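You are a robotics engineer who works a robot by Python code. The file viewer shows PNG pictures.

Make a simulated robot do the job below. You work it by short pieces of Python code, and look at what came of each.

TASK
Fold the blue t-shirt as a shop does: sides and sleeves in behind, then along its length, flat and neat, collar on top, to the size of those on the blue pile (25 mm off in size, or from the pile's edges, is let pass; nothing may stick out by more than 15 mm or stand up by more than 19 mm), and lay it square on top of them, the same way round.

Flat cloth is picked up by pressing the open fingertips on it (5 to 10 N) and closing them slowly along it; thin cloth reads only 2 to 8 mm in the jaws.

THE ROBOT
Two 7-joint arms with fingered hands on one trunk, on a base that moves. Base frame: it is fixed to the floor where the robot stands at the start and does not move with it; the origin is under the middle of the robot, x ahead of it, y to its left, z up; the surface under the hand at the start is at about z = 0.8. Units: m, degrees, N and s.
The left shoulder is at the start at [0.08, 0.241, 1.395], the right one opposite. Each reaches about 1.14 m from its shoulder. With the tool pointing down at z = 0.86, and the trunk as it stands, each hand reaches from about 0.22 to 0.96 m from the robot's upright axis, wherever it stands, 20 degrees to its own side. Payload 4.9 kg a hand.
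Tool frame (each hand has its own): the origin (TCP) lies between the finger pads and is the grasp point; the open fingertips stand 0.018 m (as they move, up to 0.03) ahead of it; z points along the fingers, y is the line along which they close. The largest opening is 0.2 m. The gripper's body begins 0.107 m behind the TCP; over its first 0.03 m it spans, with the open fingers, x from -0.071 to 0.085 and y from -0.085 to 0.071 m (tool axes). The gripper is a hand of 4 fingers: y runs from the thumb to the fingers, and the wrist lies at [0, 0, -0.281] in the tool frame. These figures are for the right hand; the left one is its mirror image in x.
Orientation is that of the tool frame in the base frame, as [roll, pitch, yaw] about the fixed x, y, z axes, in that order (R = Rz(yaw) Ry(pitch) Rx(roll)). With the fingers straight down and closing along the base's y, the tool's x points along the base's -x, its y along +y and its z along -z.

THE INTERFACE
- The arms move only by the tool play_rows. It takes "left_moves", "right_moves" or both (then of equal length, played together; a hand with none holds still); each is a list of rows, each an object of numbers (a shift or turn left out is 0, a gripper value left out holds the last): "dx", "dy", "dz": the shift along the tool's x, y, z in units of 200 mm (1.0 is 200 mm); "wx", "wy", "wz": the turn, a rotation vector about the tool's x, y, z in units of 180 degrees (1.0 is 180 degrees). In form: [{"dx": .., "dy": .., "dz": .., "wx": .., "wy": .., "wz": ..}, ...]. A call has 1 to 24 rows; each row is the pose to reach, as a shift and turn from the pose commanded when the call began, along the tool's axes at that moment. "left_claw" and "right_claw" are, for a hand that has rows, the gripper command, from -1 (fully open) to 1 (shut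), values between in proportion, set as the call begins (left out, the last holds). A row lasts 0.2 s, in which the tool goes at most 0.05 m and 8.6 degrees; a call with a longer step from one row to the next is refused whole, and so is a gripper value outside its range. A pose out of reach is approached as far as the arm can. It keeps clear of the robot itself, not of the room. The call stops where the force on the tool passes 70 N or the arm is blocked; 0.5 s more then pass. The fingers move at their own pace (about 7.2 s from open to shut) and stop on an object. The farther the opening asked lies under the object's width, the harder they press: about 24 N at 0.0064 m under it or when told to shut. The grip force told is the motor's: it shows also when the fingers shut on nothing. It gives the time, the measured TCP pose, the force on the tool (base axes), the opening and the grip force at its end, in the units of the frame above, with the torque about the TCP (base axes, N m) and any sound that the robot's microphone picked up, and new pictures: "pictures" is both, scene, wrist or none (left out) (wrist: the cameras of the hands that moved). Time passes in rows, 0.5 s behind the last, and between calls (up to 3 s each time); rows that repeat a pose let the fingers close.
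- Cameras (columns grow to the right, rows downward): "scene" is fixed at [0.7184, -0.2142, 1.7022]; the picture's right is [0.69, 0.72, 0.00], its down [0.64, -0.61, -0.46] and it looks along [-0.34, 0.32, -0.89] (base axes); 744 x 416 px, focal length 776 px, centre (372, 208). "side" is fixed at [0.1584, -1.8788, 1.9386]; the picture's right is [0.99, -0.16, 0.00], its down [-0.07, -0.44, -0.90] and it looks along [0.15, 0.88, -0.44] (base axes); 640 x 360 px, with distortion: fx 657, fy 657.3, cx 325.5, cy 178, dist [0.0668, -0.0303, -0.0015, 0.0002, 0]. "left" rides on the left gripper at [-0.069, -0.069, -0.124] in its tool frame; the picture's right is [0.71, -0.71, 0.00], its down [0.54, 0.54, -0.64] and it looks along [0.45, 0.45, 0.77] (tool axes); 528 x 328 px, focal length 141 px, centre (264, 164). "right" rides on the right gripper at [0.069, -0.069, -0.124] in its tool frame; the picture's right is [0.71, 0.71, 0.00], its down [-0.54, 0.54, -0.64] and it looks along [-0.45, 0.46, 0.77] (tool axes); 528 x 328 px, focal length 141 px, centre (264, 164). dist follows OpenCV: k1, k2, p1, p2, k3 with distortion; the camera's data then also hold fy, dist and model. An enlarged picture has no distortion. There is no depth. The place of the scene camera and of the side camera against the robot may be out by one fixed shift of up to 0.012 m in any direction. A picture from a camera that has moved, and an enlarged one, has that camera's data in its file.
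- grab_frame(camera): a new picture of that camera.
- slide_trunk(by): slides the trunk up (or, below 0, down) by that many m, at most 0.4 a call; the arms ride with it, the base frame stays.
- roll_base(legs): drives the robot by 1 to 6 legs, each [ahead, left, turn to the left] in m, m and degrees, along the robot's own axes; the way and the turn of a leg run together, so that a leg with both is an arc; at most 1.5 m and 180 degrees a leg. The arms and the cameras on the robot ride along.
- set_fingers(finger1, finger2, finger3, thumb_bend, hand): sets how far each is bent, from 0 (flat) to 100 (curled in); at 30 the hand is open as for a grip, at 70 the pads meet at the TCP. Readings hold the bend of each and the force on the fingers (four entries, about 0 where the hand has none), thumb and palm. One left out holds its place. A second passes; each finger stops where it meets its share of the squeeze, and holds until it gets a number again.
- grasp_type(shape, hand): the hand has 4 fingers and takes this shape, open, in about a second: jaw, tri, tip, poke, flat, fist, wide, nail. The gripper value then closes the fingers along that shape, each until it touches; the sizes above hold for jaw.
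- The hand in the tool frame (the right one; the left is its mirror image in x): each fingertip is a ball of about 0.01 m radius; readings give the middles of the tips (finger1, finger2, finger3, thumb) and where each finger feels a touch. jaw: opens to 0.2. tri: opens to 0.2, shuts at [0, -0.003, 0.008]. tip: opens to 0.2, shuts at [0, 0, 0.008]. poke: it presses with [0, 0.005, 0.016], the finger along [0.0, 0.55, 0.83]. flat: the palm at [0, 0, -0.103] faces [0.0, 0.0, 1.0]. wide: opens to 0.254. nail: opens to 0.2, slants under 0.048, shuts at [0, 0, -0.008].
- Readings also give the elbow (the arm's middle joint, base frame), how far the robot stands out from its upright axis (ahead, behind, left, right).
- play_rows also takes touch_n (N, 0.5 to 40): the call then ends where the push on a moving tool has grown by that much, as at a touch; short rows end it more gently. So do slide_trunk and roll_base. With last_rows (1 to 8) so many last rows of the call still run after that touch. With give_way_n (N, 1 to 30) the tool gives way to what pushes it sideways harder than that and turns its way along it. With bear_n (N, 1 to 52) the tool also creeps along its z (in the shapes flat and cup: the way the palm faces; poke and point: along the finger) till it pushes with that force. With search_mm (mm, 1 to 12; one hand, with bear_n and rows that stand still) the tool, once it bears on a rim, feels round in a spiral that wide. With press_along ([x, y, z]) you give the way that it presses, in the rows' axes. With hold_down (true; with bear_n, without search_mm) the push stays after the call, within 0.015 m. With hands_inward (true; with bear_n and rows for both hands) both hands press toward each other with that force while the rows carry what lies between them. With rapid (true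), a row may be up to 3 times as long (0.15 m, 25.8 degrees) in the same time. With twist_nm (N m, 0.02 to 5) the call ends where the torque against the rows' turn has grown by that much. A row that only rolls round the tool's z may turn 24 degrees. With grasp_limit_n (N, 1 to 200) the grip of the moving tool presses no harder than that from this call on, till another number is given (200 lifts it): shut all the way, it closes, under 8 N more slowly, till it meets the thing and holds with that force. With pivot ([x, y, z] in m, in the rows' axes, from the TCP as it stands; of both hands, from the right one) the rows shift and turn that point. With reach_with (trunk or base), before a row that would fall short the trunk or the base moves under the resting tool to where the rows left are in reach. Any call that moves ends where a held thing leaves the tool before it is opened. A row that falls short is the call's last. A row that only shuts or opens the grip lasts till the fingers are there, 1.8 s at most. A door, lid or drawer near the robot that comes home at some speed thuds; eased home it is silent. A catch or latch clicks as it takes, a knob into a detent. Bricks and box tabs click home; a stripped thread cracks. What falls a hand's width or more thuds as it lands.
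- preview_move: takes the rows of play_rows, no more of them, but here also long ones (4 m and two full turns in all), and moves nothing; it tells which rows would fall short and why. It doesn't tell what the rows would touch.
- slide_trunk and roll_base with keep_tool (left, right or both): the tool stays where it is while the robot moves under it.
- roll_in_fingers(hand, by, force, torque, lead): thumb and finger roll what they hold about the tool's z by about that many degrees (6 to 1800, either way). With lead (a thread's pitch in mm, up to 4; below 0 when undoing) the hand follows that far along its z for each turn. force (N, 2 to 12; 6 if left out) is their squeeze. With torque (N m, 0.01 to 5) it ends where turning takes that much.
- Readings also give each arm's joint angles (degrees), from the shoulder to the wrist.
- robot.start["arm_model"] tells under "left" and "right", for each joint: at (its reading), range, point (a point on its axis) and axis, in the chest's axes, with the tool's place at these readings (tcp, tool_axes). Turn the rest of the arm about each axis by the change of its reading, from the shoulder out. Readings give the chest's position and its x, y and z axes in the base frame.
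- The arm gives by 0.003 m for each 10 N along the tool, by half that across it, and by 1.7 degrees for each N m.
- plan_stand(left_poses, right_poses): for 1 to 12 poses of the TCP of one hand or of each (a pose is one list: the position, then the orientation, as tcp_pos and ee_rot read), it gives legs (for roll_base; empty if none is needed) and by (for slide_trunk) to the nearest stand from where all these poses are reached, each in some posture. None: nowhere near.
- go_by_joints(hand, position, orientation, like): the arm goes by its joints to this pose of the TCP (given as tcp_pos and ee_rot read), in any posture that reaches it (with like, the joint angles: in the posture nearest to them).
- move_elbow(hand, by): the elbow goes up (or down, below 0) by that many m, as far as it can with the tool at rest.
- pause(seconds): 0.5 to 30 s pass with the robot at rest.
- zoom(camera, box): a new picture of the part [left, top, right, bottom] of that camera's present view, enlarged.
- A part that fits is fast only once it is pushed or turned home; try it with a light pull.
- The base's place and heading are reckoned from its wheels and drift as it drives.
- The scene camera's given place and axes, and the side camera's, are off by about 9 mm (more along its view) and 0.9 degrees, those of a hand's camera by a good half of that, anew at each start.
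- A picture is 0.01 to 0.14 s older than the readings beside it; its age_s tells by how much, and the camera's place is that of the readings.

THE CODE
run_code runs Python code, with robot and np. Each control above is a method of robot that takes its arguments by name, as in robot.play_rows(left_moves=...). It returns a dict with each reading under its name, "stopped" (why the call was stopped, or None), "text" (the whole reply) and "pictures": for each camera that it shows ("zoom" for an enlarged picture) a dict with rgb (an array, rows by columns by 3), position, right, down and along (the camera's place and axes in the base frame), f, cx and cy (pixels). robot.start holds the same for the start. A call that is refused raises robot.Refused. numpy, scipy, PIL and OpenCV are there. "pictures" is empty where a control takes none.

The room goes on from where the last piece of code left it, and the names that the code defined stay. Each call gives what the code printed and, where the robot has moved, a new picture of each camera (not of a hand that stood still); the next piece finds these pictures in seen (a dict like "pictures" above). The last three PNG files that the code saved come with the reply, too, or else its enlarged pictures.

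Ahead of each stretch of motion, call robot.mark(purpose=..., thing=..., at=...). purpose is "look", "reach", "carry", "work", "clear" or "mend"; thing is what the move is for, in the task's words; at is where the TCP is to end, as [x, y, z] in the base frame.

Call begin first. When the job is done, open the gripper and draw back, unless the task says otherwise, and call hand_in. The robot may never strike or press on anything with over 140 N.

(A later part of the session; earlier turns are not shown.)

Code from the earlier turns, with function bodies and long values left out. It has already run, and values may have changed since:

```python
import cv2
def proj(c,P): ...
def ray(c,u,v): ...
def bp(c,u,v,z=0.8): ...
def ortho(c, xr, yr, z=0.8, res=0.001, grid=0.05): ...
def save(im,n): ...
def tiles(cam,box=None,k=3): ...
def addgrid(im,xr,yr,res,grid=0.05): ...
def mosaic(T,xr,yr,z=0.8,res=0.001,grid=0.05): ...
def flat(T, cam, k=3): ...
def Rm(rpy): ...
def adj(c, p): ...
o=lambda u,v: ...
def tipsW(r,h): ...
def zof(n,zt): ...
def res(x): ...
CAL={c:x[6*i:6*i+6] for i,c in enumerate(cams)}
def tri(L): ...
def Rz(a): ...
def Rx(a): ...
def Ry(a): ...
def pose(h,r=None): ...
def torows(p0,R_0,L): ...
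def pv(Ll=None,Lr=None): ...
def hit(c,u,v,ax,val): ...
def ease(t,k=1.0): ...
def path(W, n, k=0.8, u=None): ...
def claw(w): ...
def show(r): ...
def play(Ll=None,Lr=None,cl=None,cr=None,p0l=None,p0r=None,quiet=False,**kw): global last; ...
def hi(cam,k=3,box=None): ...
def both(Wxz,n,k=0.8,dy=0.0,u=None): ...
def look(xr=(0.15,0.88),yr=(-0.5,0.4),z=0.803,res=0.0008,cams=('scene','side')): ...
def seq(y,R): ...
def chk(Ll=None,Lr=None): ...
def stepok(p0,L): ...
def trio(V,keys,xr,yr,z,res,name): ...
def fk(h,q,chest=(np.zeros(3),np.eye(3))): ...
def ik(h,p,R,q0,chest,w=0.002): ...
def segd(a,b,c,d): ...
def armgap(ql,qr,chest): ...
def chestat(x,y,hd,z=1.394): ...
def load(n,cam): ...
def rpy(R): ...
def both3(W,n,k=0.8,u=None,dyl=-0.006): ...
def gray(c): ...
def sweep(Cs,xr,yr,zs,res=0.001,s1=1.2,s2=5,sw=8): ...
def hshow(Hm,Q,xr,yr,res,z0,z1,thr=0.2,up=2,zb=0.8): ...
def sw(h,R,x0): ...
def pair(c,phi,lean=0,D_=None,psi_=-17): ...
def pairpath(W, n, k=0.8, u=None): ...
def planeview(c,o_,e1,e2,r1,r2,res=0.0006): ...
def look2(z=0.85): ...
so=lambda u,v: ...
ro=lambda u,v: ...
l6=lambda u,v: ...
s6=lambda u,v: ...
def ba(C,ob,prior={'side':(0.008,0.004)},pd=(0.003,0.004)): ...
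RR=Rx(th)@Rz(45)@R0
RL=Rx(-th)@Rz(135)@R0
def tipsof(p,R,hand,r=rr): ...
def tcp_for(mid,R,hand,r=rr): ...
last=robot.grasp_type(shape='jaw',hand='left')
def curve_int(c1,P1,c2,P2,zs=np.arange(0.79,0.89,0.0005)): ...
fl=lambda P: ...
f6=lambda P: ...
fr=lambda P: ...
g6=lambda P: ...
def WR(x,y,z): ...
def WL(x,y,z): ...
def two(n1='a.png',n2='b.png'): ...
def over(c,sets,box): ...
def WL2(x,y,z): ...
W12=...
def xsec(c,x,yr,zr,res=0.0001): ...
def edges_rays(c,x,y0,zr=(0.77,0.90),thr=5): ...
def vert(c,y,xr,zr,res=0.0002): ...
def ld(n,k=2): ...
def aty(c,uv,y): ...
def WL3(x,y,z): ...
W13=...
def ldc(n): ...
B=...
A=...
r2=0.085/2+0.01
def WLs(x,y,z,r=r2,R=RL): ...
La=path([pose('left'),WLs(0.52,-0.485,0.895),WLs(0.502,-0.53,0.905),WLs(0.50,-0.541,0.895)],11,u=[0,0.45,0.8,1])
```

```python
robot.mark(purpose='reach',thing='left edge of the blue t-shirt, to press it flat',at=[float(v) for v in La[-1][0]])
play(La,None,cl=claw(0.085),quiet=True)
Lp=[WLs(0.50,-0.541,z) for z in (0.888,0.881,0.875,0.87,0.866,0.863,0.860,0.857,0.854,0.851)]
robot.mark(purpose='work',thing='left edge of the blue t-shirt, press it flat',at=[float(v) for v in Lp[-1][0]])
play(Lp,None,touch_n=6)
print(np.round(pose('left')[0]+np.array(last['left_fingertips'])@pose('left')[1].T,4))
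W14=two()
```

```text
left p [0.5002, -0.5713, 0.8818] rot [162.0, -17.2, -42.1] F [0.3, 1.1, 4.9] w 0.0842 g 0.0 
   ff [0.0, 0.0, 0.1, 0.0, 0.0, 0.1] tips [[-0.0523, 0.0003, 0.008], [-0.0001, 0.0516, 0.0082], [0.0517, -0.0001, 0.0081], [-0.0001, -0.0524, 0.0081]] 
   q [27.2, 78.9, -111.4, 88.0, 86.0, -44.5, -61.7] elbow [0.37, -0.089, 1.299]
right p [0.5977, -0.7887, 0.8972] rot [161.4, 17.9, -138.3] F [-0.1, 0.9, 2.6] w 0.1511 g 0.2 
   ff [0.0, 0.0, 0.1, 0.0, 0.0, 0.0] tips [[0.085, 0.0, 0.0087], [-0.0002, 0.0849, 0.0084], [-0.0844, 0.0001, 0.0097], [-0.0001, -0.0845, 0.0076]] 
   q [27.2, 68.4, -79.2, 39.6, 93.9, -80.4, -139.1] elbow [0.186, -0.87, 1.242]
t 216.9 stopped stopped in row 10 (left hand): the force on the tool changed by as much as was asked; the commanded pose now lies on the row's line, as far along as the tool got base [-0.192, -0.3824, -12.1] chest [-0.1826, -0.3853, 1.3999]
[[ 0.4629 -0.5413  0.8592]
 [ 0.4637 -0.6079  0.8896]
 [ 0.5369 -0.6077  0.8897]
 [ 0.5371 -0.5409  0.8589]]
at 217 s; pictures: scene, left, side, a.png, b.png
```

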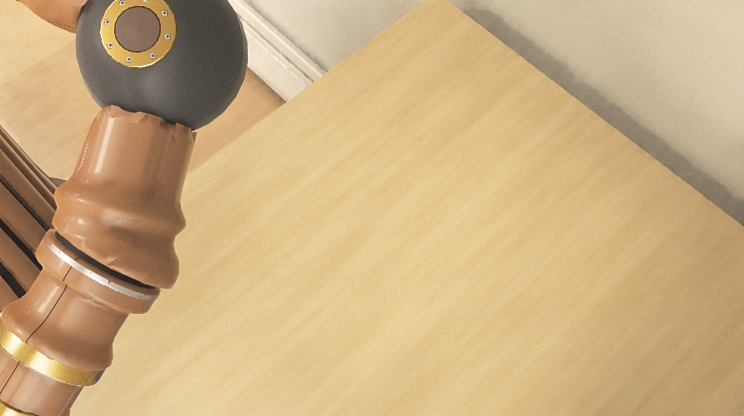

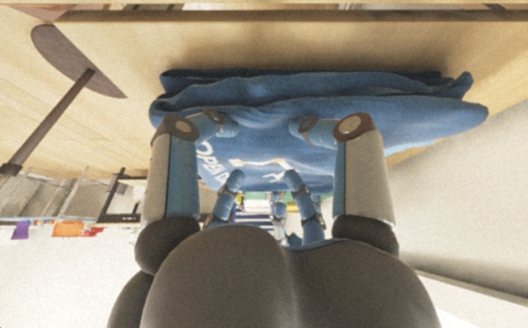

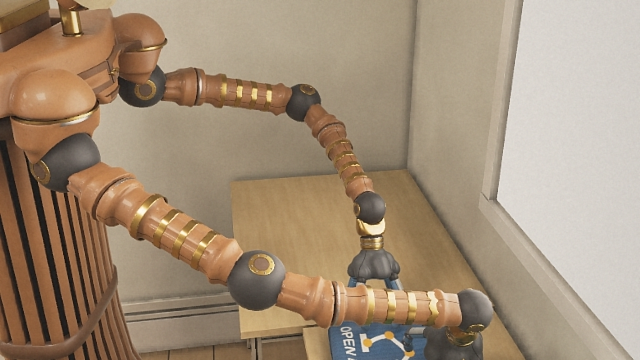

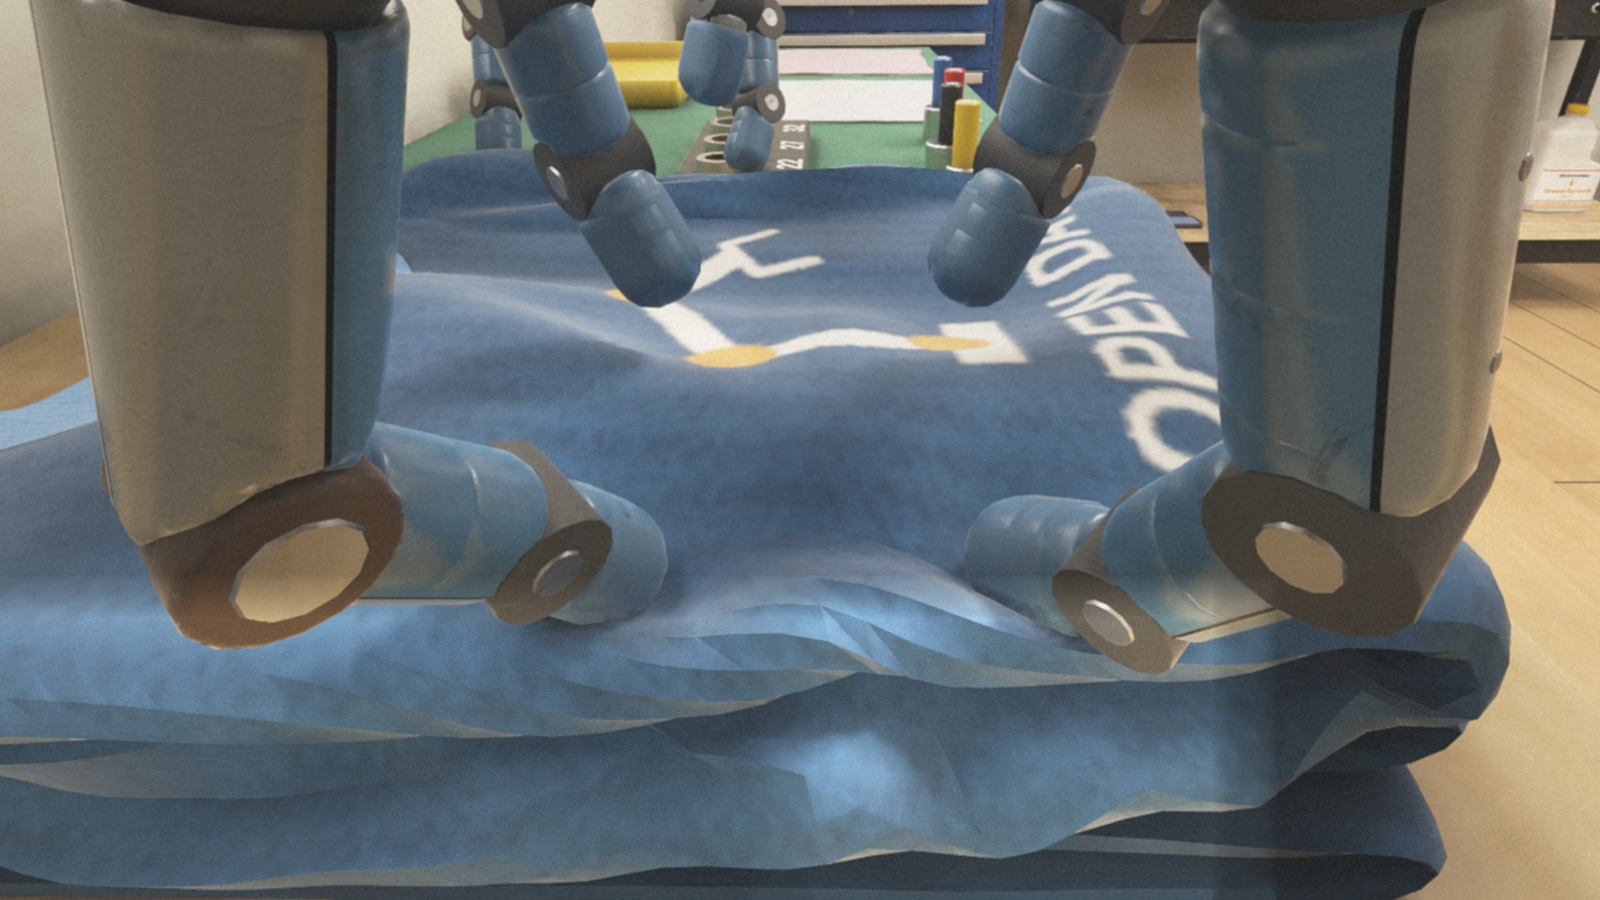

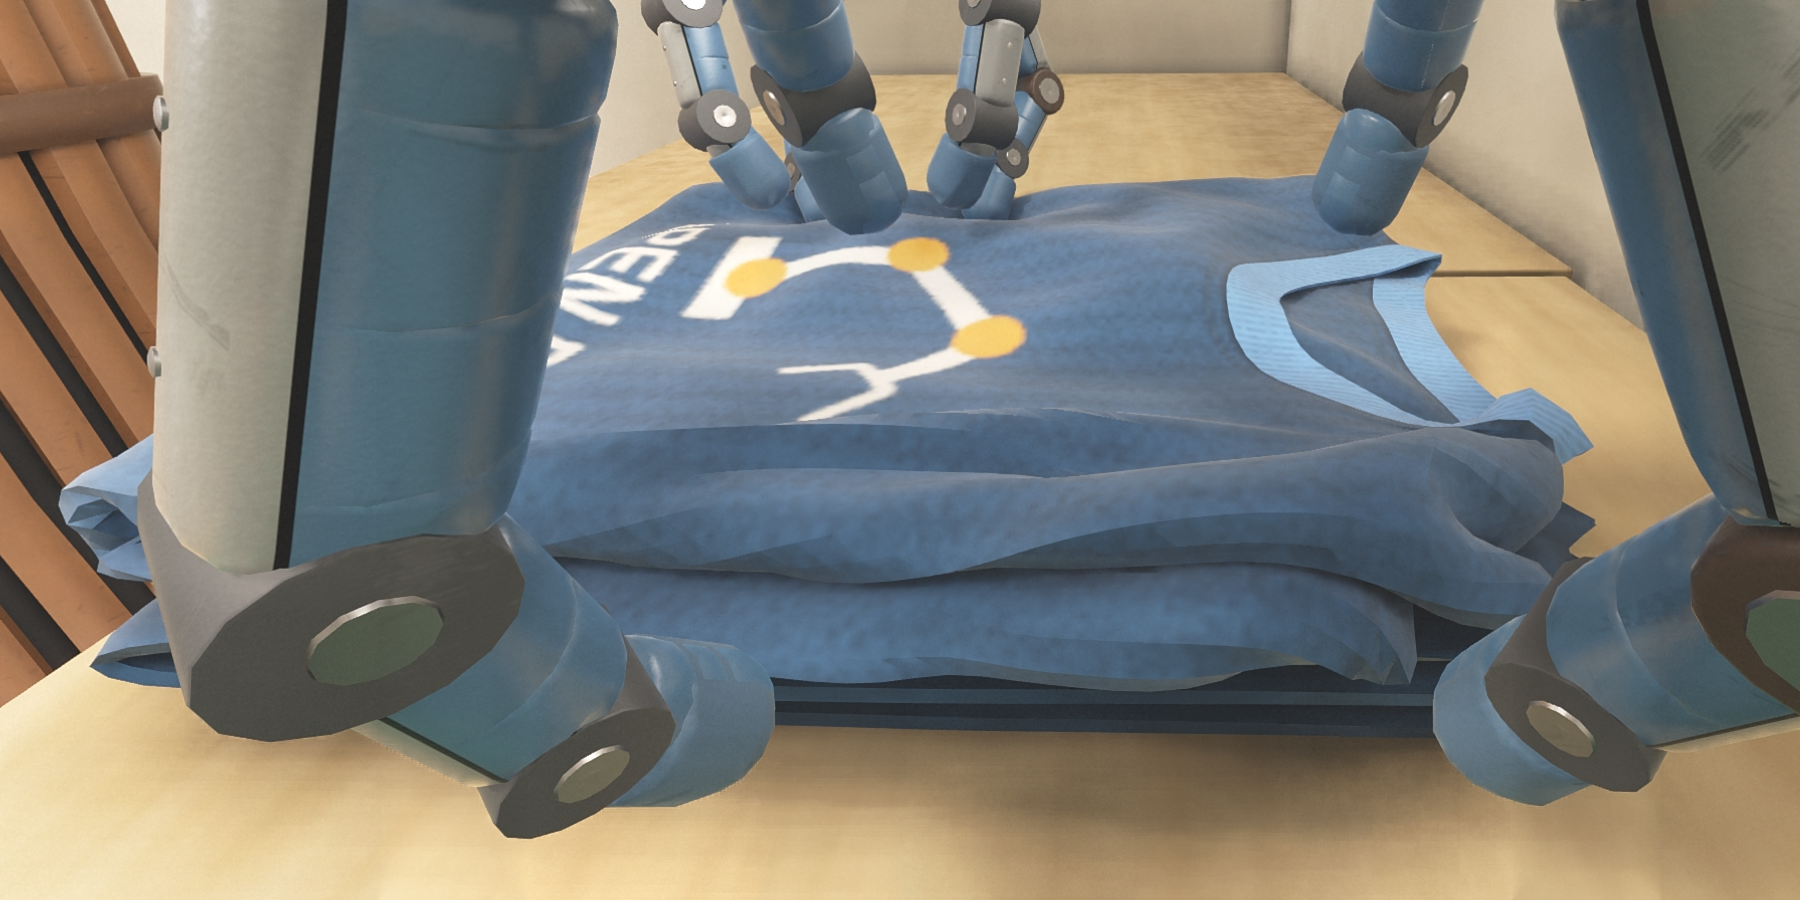

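```python
Lu=path([pose('left'),WLs(0.50,-0.541,0.885),WLs(0.52,-0.538,0.905)],6,u=[0,0.55,1])
robot.mark(purpose='clear',thing='left edge of the blue t-shirt',at=[float(v) for v in Lu[-1][0]])
play(Lu,None,quiet=True)
W15=two()
cr=lambda W:np.ascontiguousarray(W['right']['rgb'][420:1320,900:2700][::-1,::-1])[100:300,550:1450]
save(cv2.resize(np.vstack([cr(W12),cr(W13),cr(W15)]),None,fx=2,fy=2,interpolation=cv2.INTER_CUBIC),'b.png')
```

```text
at 219 s; pictures: scene, left, side, a.png, b.png
```

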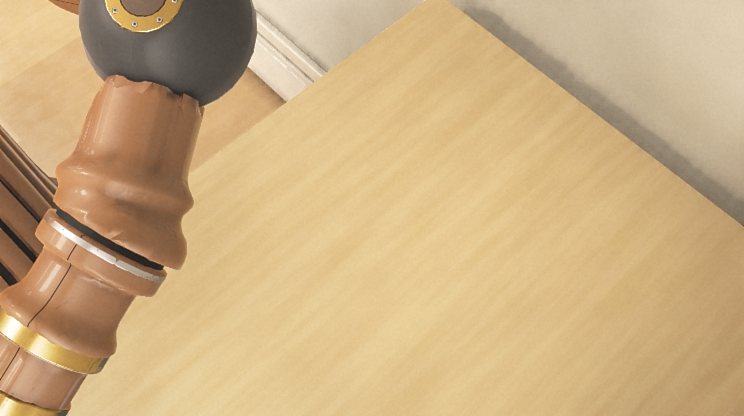

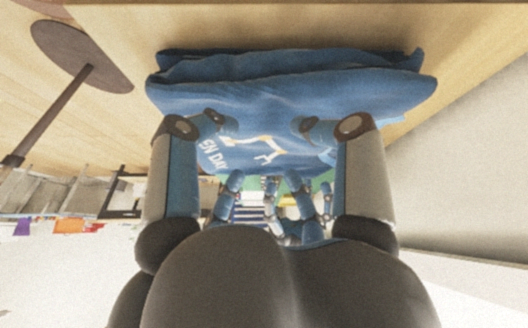

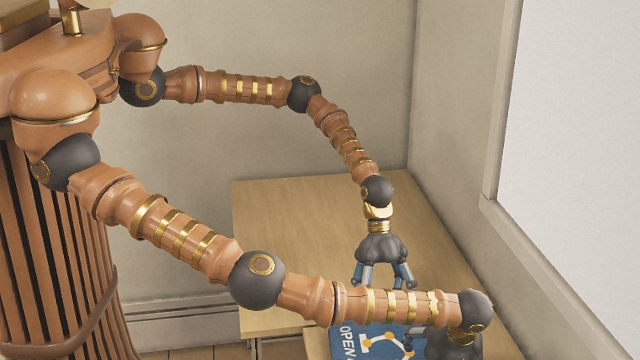

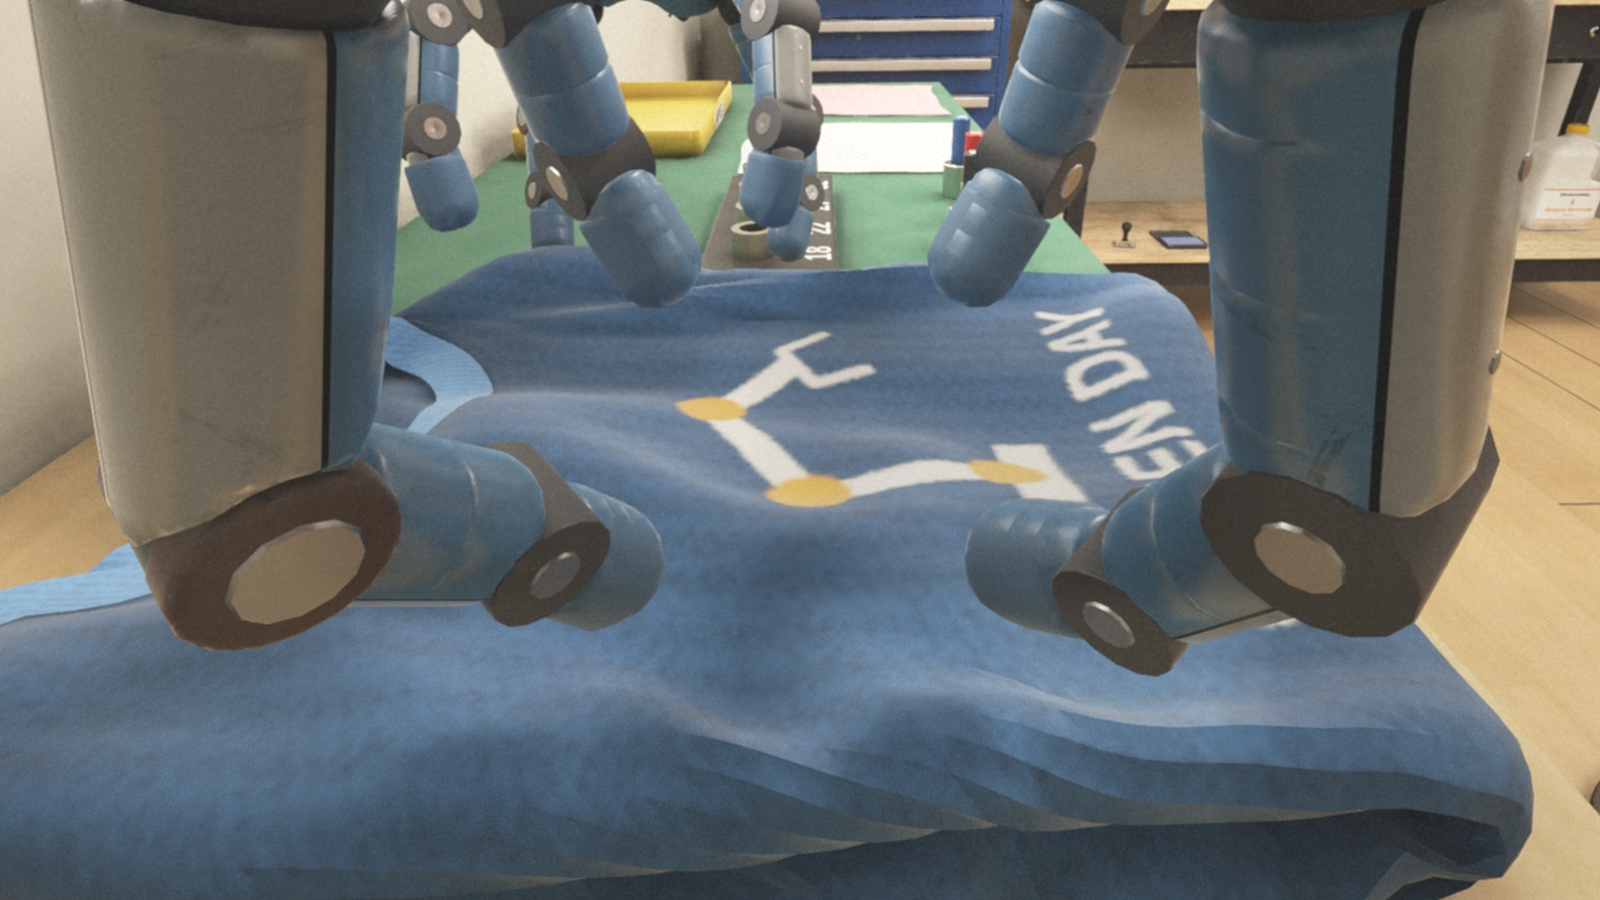

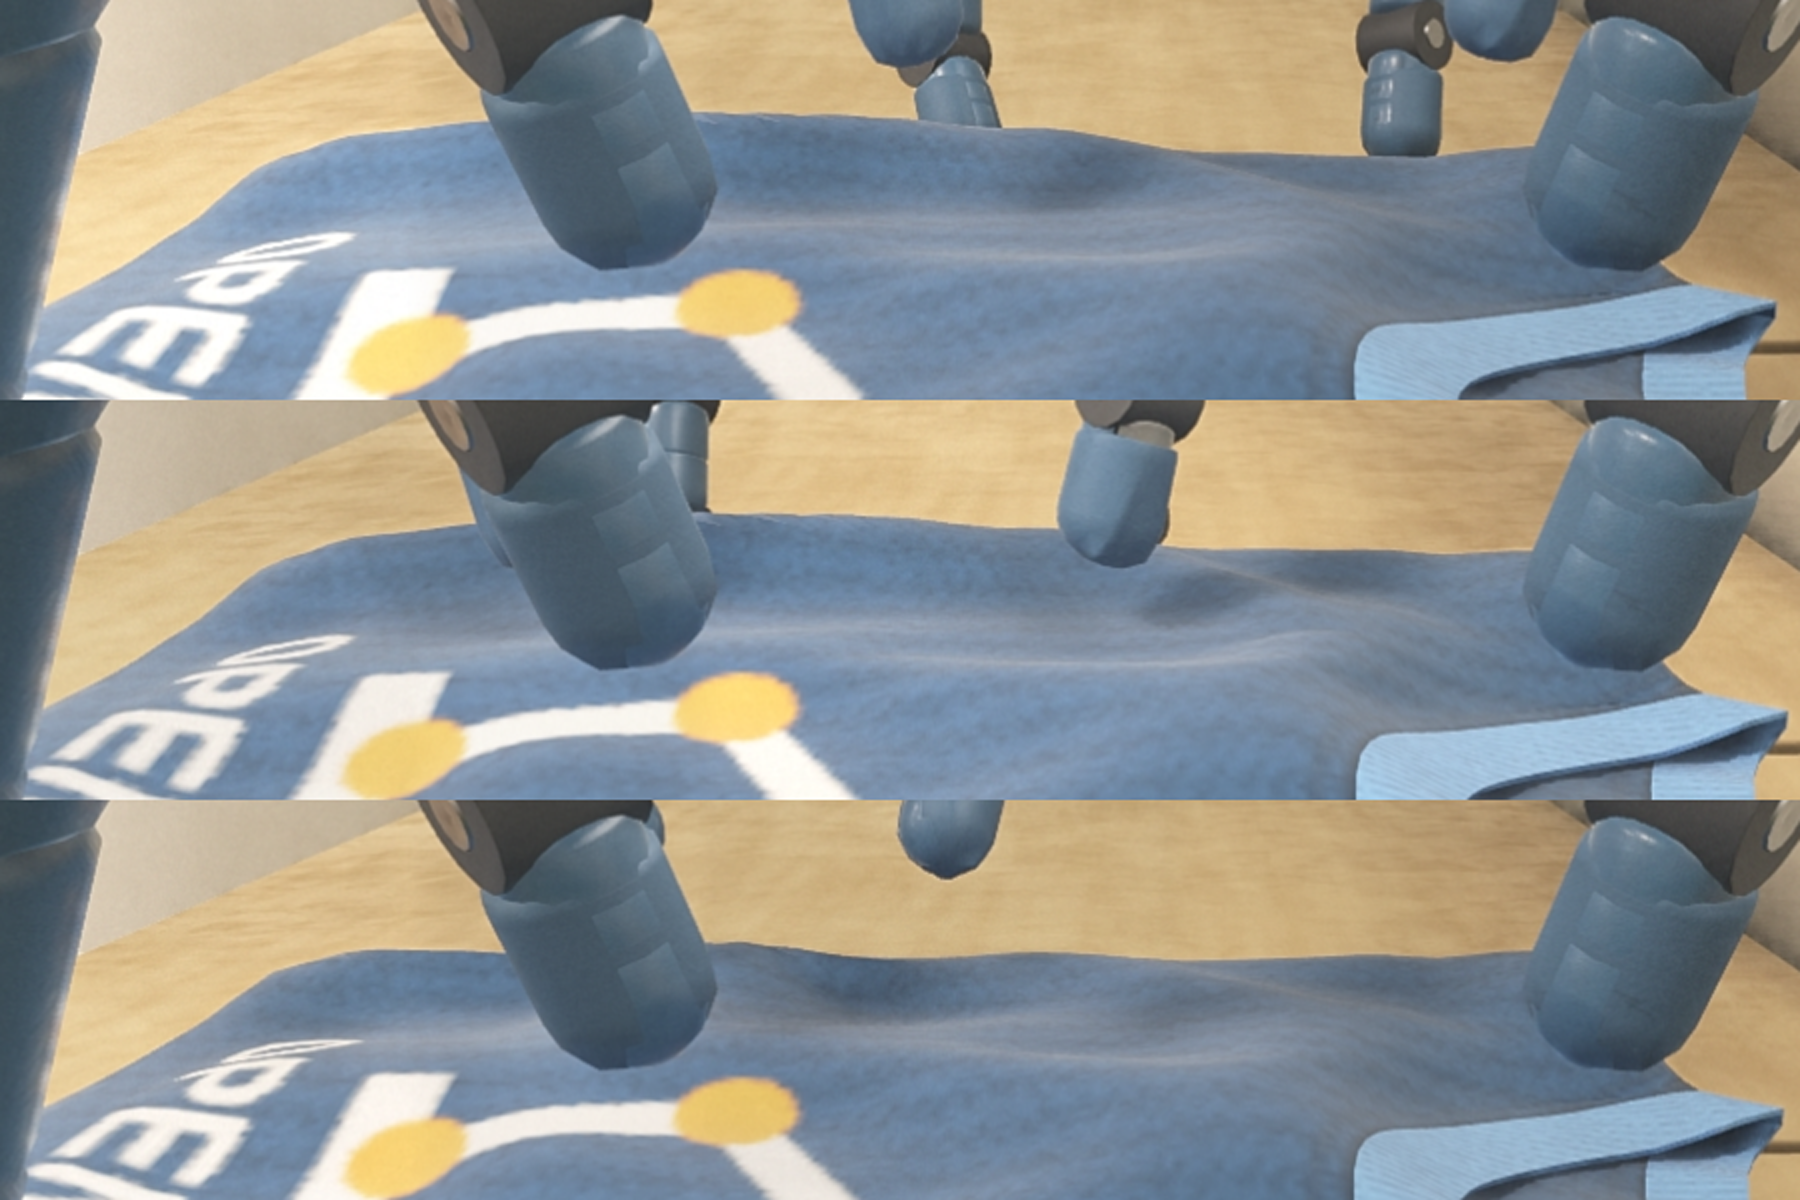

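```python
c=hi('left',6,[110,20,470,220]); W15['leftw']=c
save(np.ascontiguousarray(c['rgb'][180:900,800:2750][::-1,::-1]),'a.png')
save(np.hstack([ortho(c,(0.35,0.76),(-0.6,-0.47),z=z,res=0.0004,grid=0.02) for z in (0.82,0.83,0.84,0.855)]),'b.png')
print(c['position'])
```

```text
[ 0.5195777  -0.42091287  1.00041259]
at 219 s; pictures: a.png, b.png
```

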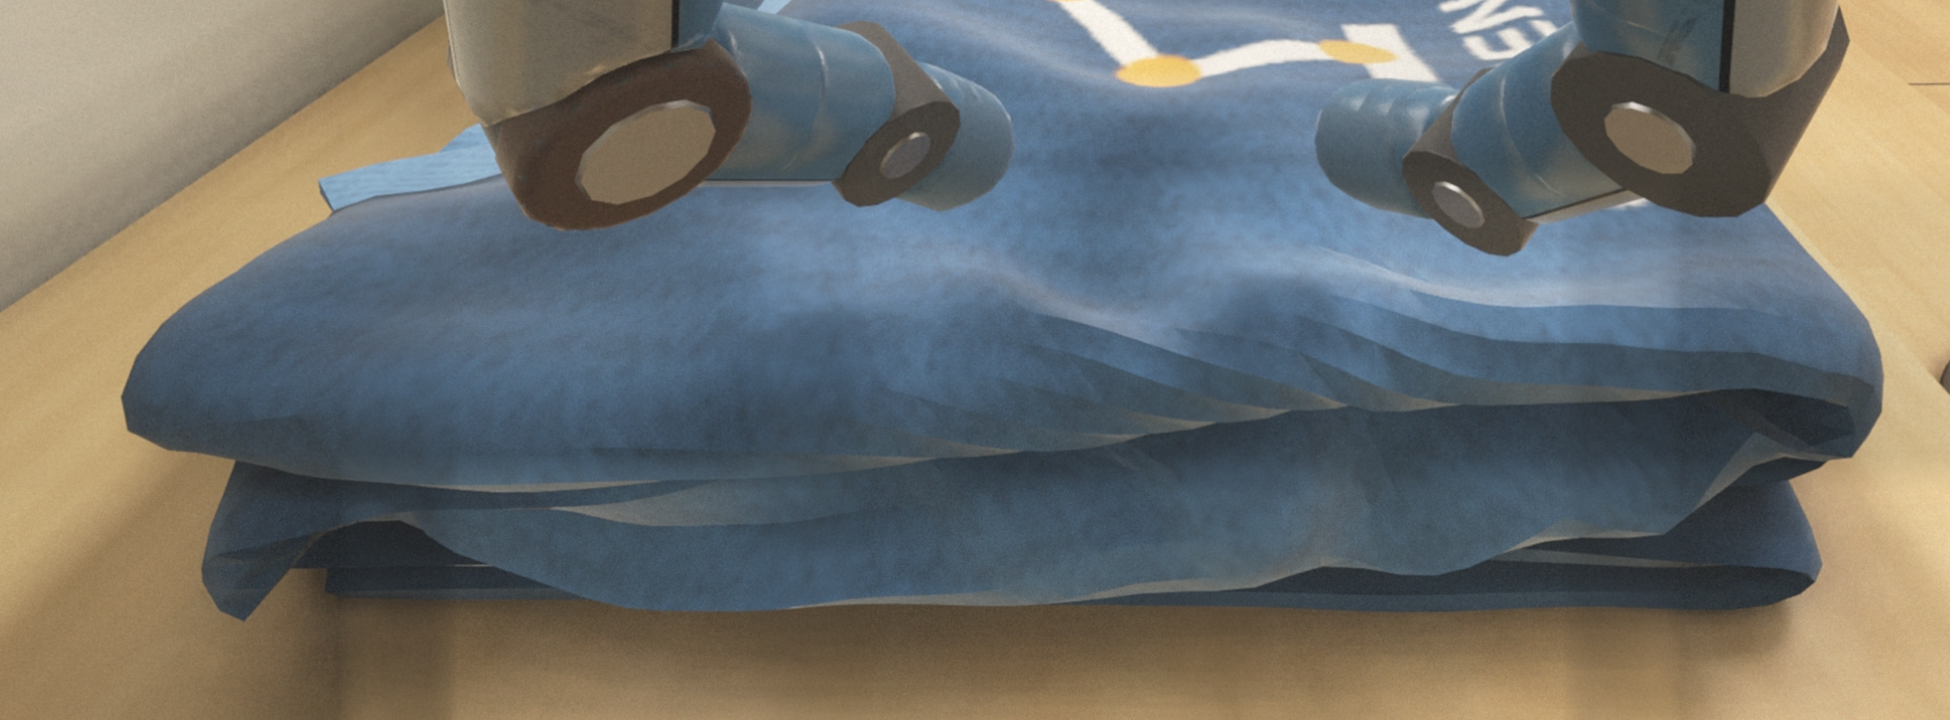

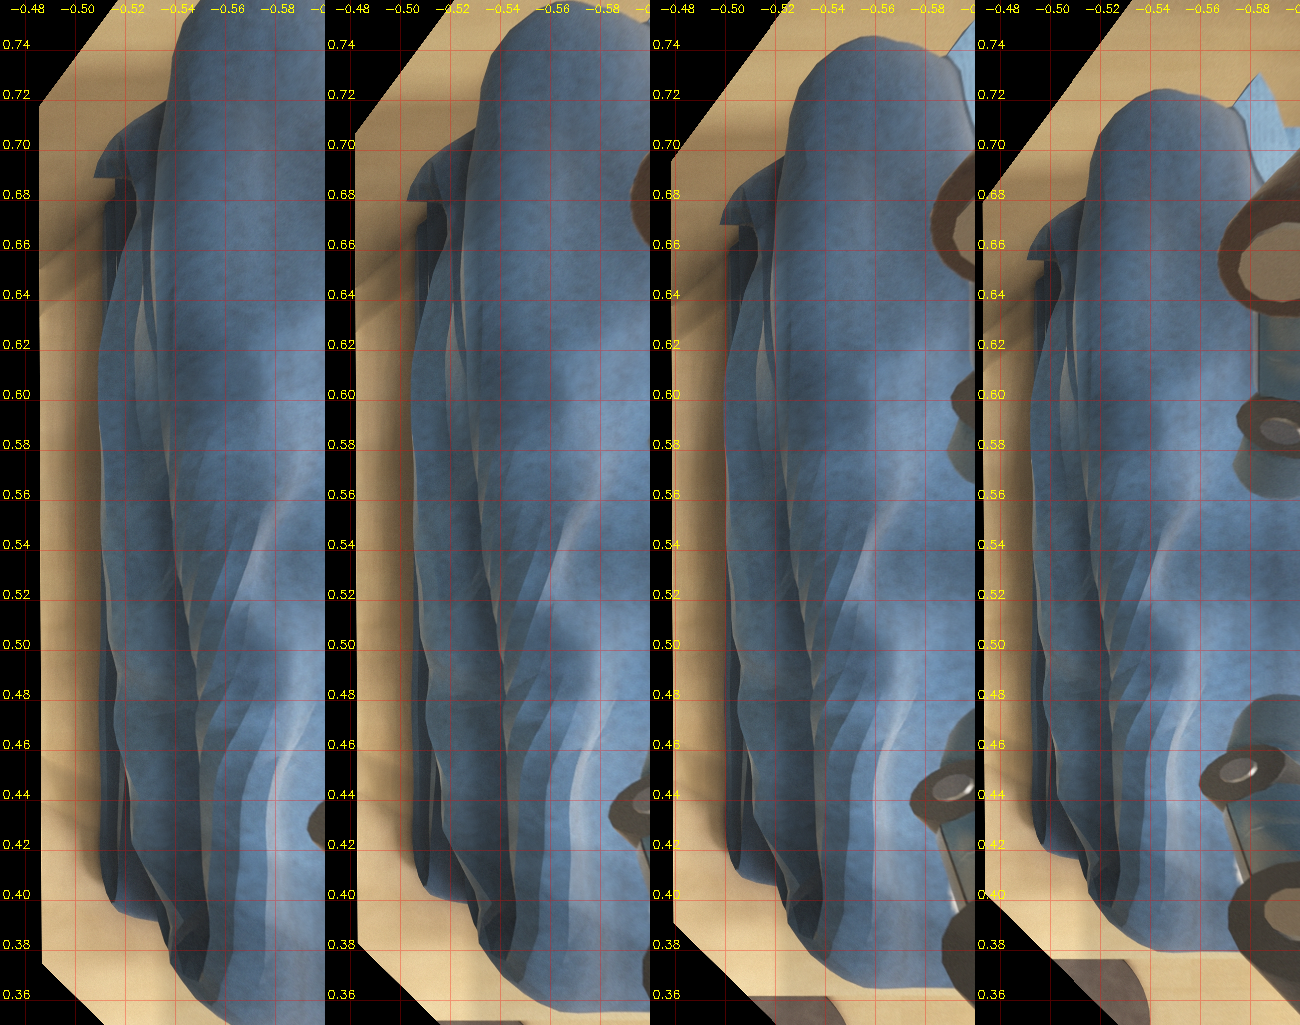

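```python
def WRs(x,y,z,r=r2,R=RR): return (tcp_for([x,y,z],R,'right',r),R)
pR=pose('right')
Lr=path([pR,(pR[0]+[0.002,0.002,0.028],RR),WRs(0.607,-0.772,0.897),WRs(0.607,-0.765,0.885)],12,u=[0,0.35,0.8,1])
Ll=path([pose('left'),WLs(0.56,-0.543,0.905),WLs(0.61,-0.552,0.897),WLs(0.615,-0.555,0.885)],12,u=[0,0.35,0.8,1])
for i,((a,A),(b,B)) in enumerate(zip(Ll,Lr)):
    r=max(r2,0.085-0.0139*0.2*(i+0.5)); Ta=tipsof(a,A,'left',r2); Tb=tipsof(b,B,'right',r)
    print(np.round(Tb[3],3),np.round(Tb[2],3),np.round(Ta[3],3),np.round(np.linalg.norm(Ta[:,None]-Tb[None],axis=2).min(),3))
chk(Ll,Lr)
```

```text
[ 0.657 -0.839  0.868] [ 0.657 -0.732  0.919] [ 0.56  -0.538  0.903] 0.129
[ 0.655 -0.837  0.876] [ 0.656 -0.734  0.925] [ 0.567 -0.539  0.904] 0.13
[ 0.654 -0.835  0.886] [ 0.654 -0.735  0.933] [ 0.577 -0.54   0.905] 0.132
[ 0.652 -0.832  0.893] [ 0.653 -0.736  0.939] [ 0.588 -0.542  0.905] 0.131
[ 0.652 -0.829  0.896] [ 0.652 -0.736  0.939] [ 0.601 -0.544  0.905] 0.127
[ 0.652 -0.817  0.896] [ 0.652 -0.728  0.938] [ 0.616 -0.546  0.904] 0.115
[ 0.652 -0.8    0.896] [ 0.652 -0.715  0.936] [ 0.631 -0.548  0.902] 0.099
[ 0.652 -0.785  0.895] [ 0.652 -0.703  0.933] [ 0.643 -0.551  0.899] 0.085
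[ 0.65  -0.776  0.894] [ 0.65  -0.698  0.93 ] [ 0.648 -0.552  0.896] 0.078
[ 0.648 -0.771  0.89 ] [ 0.648 -0.696  0.925] [ 0.651 -0.554  0.892] 0.075
[ 0.646 -0.768  0.886] [ 0.646 -0.696  0.92 ] [ 0.652 -0.555  0.887] 0.075
[ 0.644 -0.765  0.885] [ 0.644 -0.697  0.917] [ 0.652 -0.555  0.885] 0.075
every row is in reach
at 219 s; pictures: scene, side
```

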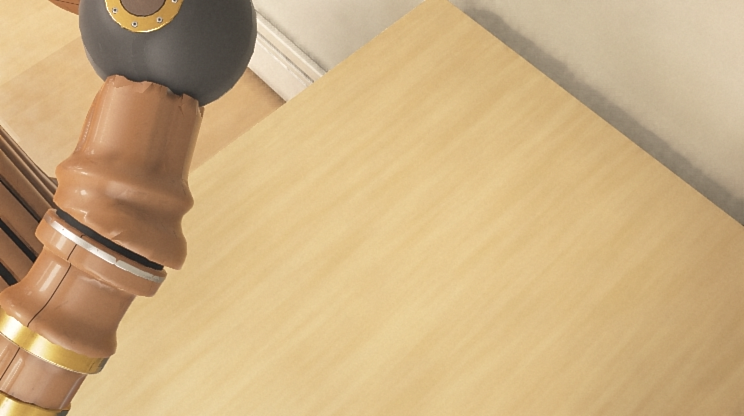

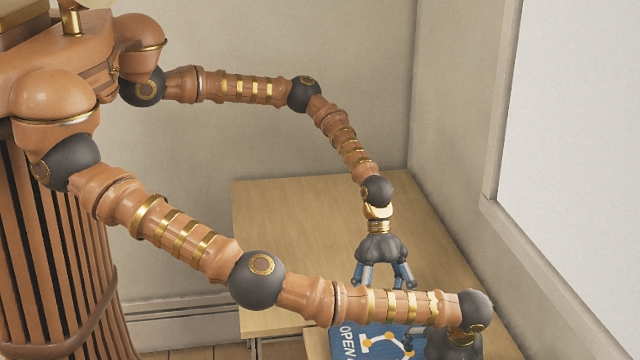

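```python
Lr2=Lr+[WRs(0.607,-0.765,z) for z in (0.876,0.868,0.862,0.857,0.854)]
Ll2=Ll+[WLs(0.615,-0.555,z) for z in (0.876,0.868,0.862,0.857,0.854)]
Lr2=path([pR,(pR[0]+[0.002,0.002,0.028],RR),WRs(0.607,-0.770,0.897),WRs(0.607,-0.765,0.88),WRs(0.607,-0.765,0.854)],17,u=[0,0.27,0.62,0.76,1])
Ll2=path([pose('left'),WLs(0.56,-0.543,0.905),WLs(0.612,-0.553,0.897),WLs(0.615,-0.555,0.88),WLs(0.615,-0.555,0.854)],17,u=[0,0.27,0.62,0.76,1])
robot.mark(purpose='reach',thing='side bands of the blue t-shirt, to draw them in to the pile\'s width',at=[float(v) for v in Lr2[-1][0]])
play(Ll2,Lr2,cr=claw(0.085))
def tp(h): return np.round(pose(h)[0]+np.array(last[h+'_fingertips'])@pose(h)[1].T,4)
print(tp('left'),tp('right'))
def wide():
    W=dict(left=hi('left',5,[60,10,470,230]),right=hi('right',5,[60,10,490,230]))
    for k,n in (('left','a.png'),('right','b.png')): save(np.ascontiguousarray(W[k]['rgb'][100:1100,400:2400][::-1,::-1]),n)
    return W
W16=wide()
```

```text
left p [0.6156, -0.5847, 0.8802] rot [161.9, -17.3, -42.3] F [-1.1, -0.1, 10.2] w 0.0845 g 0.1 
   ff [0.1, 0.0, 0.0, 0.0, 0.0, 0.0] tips [[-0.051, 0.0012, 0.0074], [-0.0001, 0.0516, 0.0082], [0.0517, -0.0001, 0.0081], [-0.0002, -0.0509, 0.0074]] 
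   q [18.9, 74.6, -102.7, 61.8, 98.2, -51.2, -84.9] elbow [0.37, -0.155, 1.273]
right p [0.6073, -0.7354, 0.881] rot [162.4, 17.4, -137.5] F [1.4, 0.4, 9.0] w 0.0848 g 0.1 
   ff [0.0, 0.1, 0.0, 0.0, 0.0, 0.0] tips [[0.0518, 0.0008, 0.0076], [0.0001, 0.0525, 0.0075], [-0.0525, -0.0001, 0.0075], [-0.0003, -0.0504, 0.0079]] 
   q [23.8, 66.9, -79.3, 41.0, 91.7, -77.8, -135.4] elbow [0.196, -0.847, 1.233]
t 222.9 stopped None base [-0.192, -0.3824, -12.1] chest [-0.1837, -0.3849, 1.4008]
[[ 0.5787 -0.5558  0.8587]
 [ 0.579  -0.6211  0.888 ]
 [ 0.6522 -0.6213  0.8882]
 [ 0.6515 -0.5551  0.8583]] [[ 0.5703 -0.7651  0.8588]
 [ 0.57   -0.6987  0.8893]
 [ 0.6444 -0.6985  0.8898]
 [ 0.6434 -0.7643  0.8594]]
at 223 s; pictures: scene, right, left, side, a.png, b.png
```

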